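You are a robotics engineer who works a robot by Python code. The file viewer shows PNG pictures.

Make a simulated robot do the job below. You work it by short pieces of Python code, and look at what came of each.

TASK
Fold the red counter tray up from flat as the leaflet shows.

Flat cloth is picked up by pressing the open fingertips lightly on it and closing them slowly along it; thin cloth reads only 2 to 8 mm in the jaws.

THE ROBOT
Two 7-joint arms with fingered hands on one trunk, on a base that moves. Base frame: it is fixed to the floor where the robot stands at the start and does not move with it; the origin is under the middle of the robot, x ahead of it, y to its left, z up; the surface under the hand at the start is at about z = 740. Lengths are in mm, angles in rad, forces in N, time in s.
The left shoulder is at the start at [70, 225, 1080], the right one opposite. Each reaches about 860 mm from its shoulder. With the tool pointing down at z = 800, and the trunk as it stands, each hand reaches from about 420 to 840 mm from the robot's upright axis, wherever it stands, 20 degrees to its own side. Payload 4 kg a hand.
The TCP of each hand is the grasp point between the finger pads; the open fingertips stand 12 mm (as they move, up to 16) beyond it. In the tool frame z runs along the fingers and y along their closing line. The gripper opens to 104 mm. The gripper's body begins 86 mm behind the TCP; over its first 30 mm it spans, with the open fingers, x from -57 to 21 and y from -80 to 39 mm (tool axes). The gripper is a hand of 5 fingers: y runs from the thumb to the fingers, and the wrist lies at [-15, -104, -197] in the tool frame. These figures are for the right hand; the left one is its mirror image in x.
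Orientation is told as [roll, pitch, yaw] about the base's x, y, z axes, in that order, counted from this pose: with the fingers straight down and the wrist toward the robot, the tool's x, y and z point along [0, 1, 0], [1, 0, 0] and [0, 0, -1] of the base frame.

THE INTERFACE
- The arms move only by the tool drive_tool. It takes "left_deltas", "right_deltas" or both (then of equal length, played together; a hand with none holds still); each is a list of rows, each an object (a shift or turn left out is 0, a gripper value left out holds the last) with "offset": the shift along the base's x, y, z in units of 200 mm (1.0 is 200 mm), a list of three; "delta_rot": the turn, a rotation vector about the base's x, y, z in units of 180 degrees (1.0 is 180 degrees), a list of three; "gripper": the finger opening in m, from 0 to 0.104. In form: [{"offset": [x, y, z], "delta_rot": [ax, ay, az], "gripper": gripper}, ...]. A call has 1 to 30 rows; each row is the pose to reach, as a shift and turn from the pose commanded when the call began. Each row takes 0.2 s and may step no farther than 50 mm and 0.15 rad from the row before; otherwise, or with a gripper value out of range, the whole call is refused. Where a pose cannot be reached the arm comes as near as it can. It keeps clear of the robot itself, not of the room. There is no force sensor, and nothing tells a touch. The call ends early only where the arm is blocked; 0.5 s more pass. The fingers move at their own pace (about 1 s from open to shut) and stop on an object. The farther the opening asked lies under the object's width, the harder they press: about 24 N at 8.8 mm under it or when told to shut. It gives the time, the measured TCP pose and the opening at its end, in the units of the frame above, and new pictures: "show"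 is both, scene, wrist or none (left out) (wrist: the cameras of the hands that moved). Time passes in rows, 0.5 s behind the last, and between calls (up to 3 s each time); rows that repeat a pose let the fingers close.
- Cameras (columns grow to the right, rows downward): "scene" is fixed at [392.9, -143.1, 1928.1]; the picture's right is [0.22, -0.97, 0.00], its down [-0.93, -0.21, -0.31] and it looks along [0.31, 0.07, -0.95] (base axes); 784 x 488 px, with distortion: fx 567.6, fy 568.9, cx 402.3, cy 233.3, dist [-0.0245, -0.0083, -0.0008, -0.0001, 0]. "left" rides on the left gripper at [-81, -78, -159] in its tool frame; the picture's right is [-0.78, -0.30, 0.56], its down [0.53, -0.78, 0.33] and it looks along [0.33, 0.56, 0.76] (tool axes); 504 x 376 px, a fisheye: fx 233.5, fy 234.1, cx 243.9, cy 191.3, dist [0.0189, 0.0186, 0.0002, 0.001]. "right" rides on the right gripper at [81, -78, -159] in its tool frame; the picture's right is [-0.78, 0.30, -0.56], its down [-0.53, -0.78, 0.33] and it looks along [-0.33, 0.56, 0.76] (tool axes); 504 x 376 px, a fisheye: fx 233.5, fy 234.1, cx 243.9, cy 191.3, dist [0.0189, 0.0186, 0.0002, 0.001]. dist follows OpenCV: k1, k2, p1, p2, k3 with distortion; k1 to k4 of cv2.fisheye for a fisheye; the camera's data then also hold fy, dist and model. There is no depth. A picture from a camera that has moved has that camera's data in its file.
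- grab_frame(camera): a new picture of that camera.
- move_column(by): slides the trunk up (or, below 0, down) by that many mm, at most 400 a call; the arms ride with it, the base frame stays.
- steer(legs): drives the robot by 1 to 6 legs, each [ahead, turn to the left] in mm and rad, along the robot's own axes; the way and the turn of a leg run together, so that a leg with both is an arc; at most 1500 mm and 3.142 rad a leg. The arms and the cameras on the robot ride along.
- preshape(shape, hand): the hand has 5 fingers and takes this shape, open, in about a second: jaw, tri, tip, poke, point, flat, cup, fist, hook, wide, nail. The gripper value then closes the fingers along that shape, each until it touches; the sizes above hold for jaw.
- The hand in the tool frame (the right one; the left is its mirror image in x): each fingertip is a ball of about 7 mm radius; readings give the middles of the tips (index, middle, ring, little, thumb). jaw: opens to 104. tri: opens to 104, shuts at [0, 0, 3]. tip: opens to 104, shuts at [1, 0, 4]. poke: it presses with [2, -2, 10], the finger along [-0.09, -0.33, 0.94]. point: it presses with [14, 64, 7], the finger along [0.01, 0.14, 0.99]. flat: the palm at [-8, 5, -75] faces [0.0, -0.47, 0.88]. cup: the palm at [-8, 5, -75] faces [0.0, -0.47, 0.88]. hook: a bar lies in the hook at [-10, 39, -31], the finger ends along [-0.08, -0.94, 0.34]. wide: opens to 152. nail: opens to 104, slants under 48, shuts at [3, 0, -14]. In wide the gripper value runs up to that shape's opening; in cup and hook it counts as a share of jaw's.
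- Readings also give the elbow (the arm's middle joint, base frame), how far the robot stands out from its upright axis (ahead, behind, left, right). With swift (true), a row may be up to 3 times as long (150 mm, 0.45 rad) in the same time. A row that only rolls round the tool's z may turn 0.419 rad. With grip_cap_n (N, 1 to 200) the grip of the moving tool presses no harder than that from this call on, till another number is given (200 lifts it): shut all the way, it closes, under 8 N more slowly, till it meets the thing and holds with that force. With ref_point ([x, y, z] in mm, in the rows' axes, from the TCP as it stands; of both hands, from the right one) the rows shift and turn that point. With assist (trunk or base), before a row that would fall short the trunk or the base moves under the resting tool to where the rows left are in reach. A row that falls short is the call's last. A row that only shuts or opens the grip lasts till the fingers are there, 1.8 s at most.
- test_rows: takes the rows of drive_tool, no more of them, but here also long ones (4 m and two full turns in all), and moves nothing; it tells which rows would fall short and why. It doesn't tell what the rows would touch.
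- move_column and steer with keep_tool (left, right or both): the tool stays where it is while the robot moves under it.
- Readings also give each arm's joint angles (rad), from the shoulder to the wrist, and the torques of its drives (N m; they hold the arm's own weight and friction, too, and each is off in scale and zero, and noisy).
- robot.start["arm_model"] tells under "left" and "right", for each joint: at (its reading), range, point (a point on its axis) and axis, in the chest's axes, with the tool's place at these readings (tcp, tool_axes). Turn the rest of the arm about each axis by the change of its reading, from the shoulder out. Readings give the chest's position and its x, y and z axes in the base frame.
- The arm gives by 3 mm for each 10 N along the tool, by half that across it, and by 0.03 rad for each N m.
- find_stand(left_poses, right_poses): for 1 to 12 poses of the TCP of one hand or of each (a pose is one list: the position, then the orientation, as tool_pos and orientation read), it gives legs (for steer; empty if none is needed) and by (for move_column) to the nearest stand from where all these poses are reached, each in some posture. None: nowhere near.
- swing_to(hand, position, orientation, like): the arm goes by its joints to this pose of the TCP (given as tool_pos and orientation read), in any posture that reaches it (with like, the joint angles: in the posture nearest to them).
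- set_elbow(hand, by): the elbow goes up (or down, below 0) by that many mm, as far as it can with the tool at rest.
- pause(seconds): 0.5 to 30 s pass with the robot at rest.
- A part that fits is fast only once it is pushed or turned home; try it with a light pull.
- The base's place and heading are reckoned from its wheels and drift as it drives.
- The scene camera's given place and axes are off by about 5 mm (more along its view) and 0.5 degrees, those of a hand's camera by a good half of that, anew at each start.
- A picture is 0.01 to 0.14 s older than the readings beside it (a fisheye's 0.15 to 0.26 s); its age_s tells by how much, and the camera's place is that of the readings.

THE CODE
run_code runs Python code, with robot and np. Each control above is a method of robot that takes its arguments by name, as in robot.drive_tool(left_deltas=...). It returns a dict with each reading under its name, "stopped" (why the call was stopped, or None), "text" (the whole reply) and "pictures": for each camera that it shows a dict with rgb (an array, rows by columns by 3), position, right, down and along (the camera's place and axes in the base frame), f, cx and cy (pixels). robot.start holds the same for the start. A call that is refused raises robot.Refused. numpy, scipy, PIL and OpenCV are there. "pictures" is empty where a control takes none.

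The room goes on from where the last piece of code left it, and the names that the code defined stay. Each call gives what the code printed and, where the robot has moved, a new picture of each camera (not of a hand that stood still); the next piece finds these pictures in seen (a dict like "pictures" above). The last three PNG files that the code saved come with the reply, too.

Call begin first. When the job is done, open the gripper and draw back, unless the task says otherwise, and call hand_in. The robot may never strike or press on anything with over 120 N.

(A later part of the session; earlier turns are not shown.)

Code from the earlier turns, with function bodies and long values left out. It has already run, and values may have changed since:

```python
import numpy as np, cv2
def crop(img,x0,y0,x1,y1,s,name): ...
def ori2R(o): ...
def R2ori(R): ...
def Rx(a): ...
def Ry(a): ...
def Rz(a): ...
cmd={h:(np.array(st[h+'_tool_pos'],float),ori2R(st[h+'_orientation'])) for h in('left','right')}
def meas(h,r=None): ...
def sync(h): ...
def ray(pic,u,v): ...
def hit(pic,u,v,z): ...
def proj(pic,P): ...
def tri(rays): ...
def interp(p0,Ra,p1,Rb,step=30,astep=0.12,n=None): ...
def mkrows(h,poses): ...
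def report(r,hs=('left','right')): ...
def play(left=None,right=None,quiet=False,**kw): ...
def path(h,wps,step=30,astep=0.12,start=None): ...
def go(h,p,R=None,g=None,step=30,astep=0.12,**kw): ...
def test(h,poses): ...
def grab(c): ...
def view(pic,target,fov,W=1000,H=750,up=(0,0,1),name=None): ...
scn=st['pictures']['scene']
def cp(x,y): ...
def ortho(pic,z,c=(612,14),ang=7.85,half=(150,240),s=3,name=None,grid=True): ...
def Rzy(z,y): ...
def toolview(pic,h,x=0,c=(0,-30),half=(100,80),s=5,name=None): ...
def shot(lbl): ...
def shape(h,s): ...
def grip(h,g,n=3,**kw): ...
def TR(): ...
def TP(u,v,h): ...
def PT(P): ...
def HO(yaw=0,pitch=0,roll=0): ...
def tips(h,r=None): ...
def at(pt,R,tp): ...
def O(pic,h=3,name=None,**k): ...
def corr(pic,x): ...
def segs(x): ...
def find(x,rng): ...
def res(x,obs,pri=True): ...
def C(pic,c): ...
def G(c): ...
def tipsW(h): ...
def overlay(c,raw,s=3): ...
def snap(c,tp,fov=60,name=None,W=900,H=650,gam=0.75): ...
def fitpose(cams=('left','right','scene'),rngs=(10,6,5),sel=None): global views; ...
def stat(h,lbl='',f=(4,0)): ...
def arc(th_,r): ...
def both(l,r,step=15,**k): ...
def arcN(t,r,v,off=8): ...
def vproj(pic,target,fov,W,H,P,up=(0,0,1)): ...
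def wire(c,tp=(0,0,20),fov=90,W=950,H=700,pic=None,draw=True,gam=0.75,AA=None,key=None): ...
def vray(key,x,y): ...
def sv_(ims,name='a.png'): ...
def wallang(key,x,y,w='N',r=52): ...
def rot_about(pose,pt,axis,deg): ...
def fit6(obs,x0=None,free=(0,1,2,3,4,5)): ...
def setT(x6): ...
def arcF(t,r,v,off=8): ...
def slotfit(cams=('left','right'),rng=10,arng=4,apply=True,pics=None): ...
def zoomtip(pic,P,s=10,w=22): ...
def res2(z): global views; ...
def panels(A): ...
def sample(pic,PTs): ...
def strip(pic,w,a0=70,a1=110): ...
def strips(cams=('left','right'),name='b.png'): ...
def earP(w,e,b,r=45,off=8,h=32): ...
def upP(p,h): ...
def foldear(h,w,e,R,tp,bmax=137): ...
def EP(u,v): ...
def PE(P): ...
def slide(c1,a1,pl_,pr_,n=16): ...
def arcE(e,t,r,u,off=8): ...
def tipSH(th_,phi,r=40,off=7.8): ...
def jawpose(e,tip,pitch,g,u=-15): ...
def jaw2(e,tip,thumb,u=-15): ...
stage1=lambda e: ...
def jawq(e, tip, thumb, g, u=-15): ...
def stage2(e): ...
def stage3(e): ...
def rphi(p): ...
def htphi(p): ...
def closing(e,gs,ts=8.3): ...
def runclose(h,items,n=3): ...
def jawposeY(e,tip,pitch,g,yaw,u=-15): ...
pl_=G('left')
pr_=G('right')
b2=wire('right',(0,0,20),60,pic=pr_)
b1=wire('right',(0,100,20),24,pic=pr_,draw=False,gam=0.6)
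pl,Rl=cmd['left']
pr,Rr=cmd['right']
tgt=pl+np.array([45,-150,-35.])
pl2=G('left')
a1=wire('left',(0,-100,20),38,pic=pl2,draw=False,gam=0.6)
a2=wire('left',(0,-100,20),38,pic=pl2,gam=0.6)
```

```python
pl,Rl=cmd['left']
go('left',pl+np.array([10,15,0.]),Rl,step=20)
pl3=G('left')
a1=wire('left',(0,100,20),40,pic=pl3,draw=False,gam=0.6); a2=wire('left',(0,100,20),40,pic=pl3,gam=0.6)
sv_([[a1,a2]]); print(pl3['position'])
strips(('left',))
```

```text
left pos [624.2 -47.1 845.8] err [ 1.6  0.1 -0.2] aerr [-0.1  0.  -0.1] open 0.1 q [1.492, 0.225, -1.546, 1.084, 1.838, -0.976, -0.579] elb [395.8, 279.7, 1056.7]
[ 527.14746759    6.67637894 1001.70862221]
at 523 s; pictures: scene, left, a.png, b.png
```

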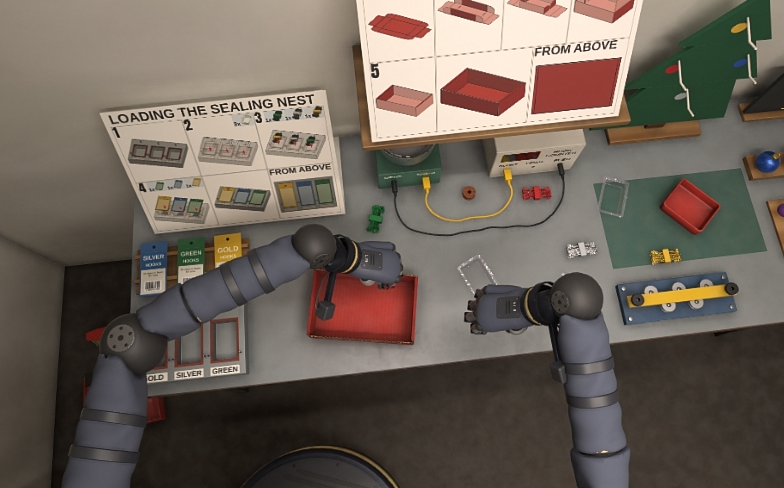

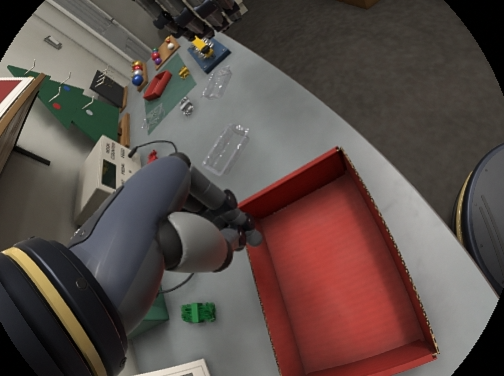

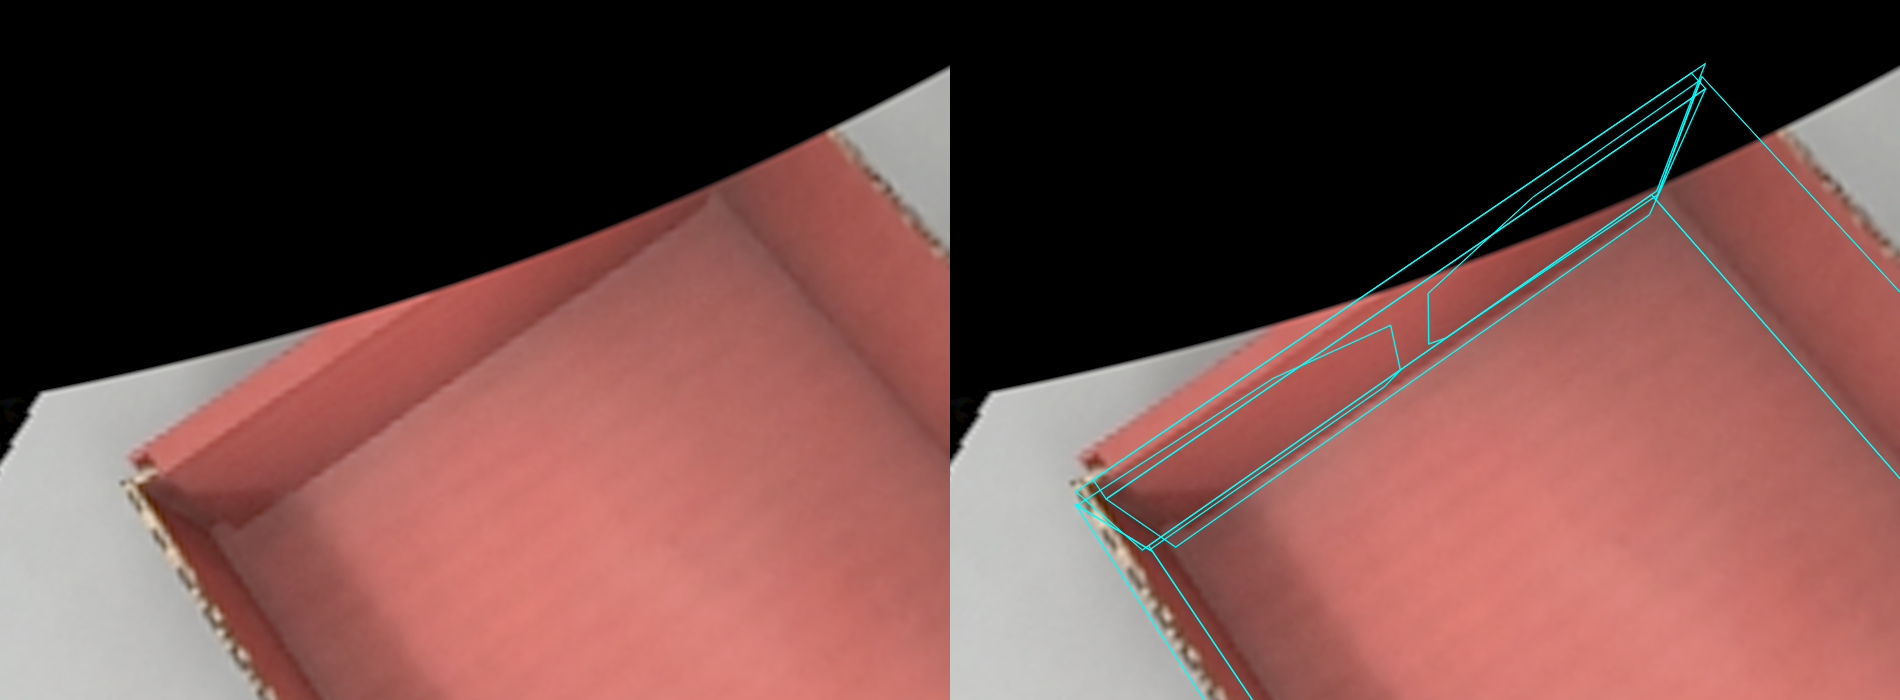

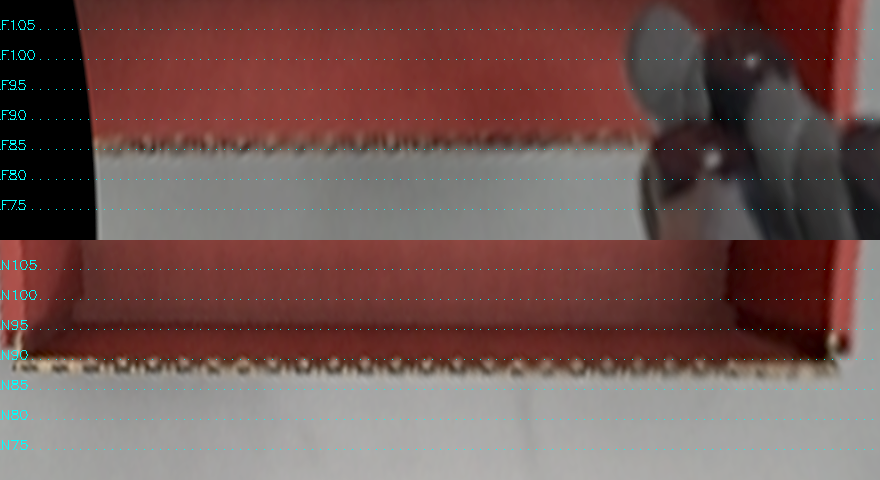

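```python
pl,Rl=cmd['left']; pr,Rr=cmd['right']
go('left',pl+np.array([-20,30,70.]),Rl,step=25)
pl,Rl=cmd['left']
tl=np.array([470,230,970.]); tr=np.array([470,-260,970.])
print(test('left',[(tl,Rl)])['text']); print(test('right',[(tr,Rr)])['text'])
both([(tl,Rl,104)],[(tr,Rr,104)],30)
r=robot.pause(seconds=10)
s=robot.grab_frame(camera='scene')['pictures']['scene']['rgb']
s0=scn['rgb'] if isinstance(scn,dict) else scn
import cv2
from PIL import Image
up=lambda im: cv2.resize(np.ascontiguousarray(im[80:420,100:784]),None,fx=2.4,fy=2.4,interpolation=cv2.INTER_CUBIC)
Image.fromarray(np.vstack([up(s0),up(s)])).save('a.png')
```

```text
left pos [603.6 -17.  915.6] err [ 1.   0.2 -0.4] aerr [-0.1 -0.  -0.1] open 0.1 q [1.585, 0.351, -1.501, 1.258, 1.847, -1.058, -0.487] elb [387.2, 320.5, 1089.7]
every row is in reach
left fingertips at the last pose, as now bent (base frame): [[464.0, 232.0, 968.0], [482.0, 231.0, 965.0], [498.0, 233.0, 968.0], [514.0, 235.0, 982.0], [475.0, 221.0, 972.0]]
every row is in reach
left fingertips at the last pose, as now bent (base frame): [[464.0, 232.0, 968.0], [482.0, 231.0, 965.0], [498.0, 233.0, 968.0], [514.0, 235.0, 982.0], [475.0, 221.0, 972.0]]
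every row is in reach
right fingertips at the last pose, as now bent (base frame): [[461.0, -240.0, 964.0], [478.0, -237.0, 964.0], [494.0, -234.0, 968.0], [509.0, -228.0, 980.0], [474.0, -283.0, 972.0]]
every row is in reach
right fingertips at the last pose, as now bent (base frame): [[461.0, -240.0, 964.0], [478.0, -237.0, 964.0], [494.0, -234.0, 968.0], [509.0, -228.0, 980.0], [474.0, -283.0, 972.0]]
left pos [470.  230.2 969.5] err [ 0.   0.2 -0.5] aerr [-0.2 -0.  -0.1] open 104.2 q [1.552, 1.159, -1.314, 1.874, 2.005, -1.264, -0.623] elb [223.3, 521.8, 1095.3]
right pos [ 469.6 -260.3  969.8] err [-0.4 -0.3 -0.2] aerr [-0.   0.1 -0.1] open 101.4 q [1.396, 1.023, -1.07, 1.705, 1.988, -1.658, -0.984] elb [257.6, -499.0, 1070.1]
at 537 s; pictures: scene, right, left, a.png
```

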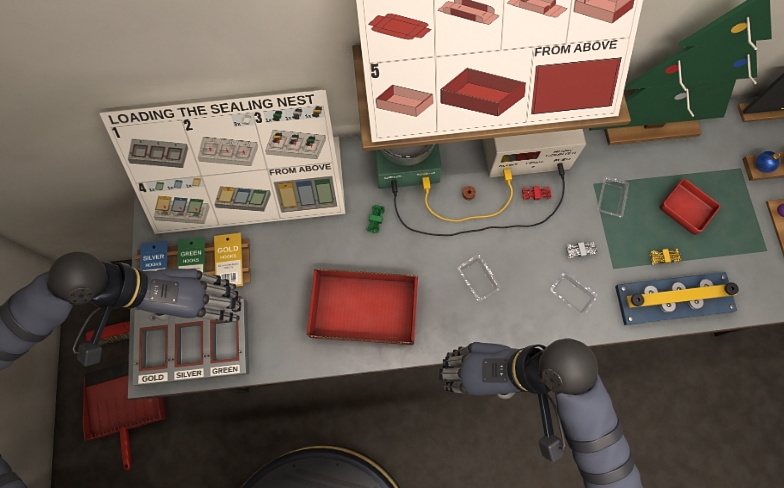

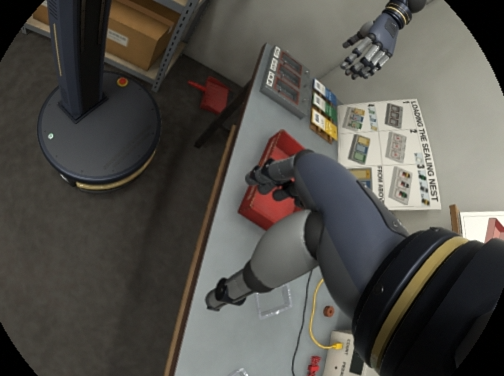

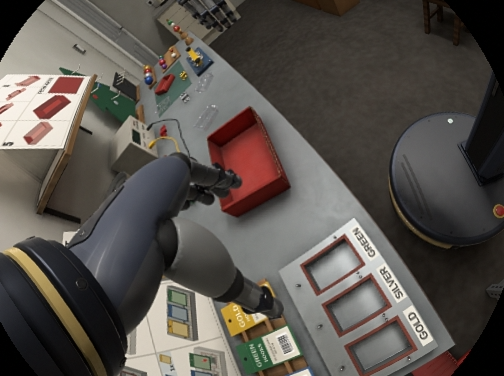

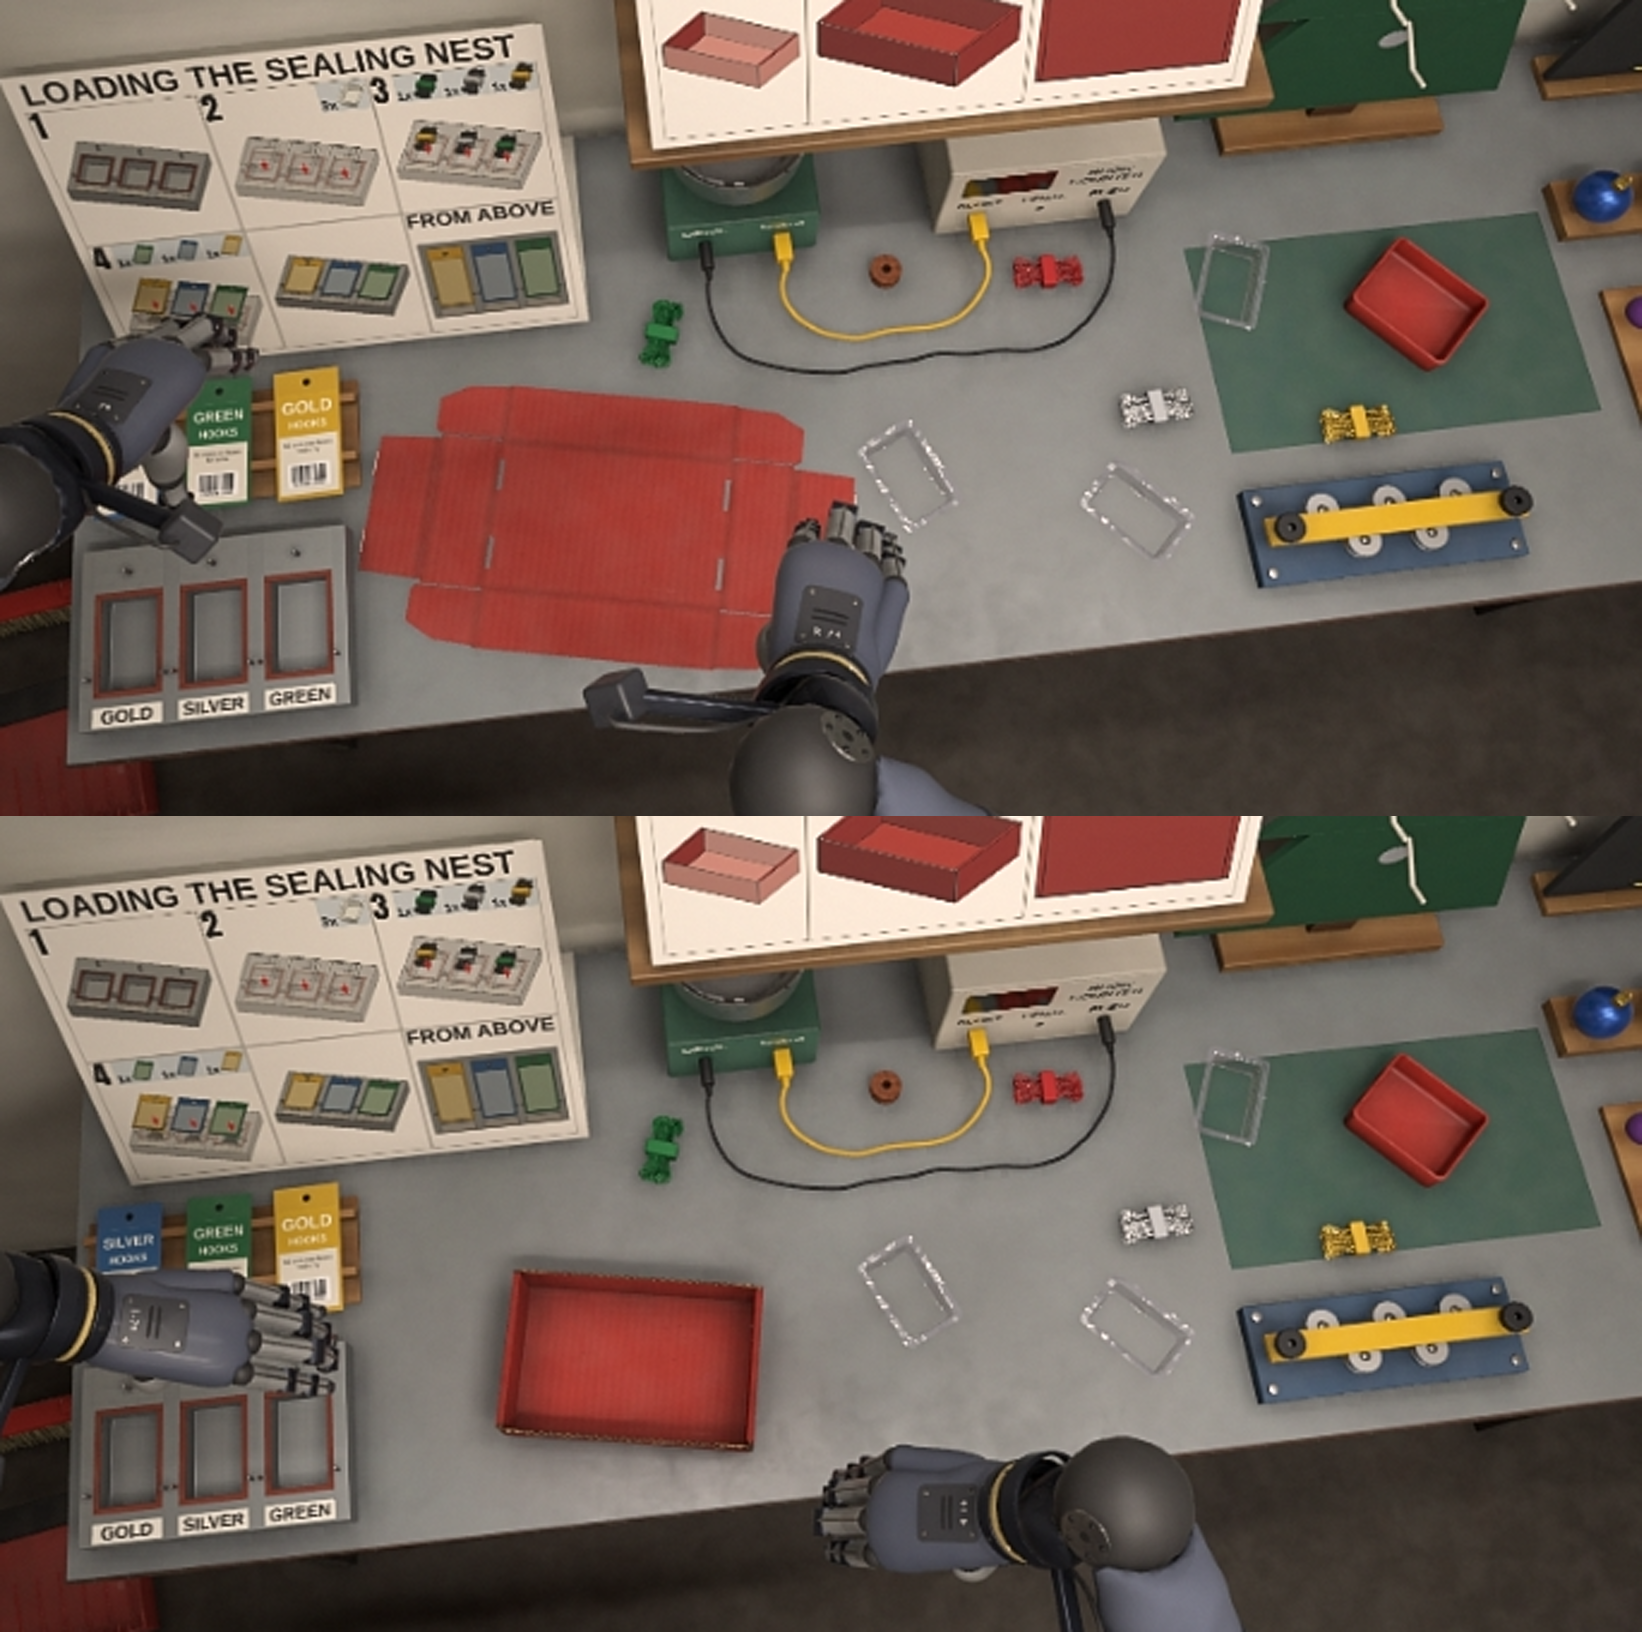

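Request:
hand_in()

```text
Handed in.
```

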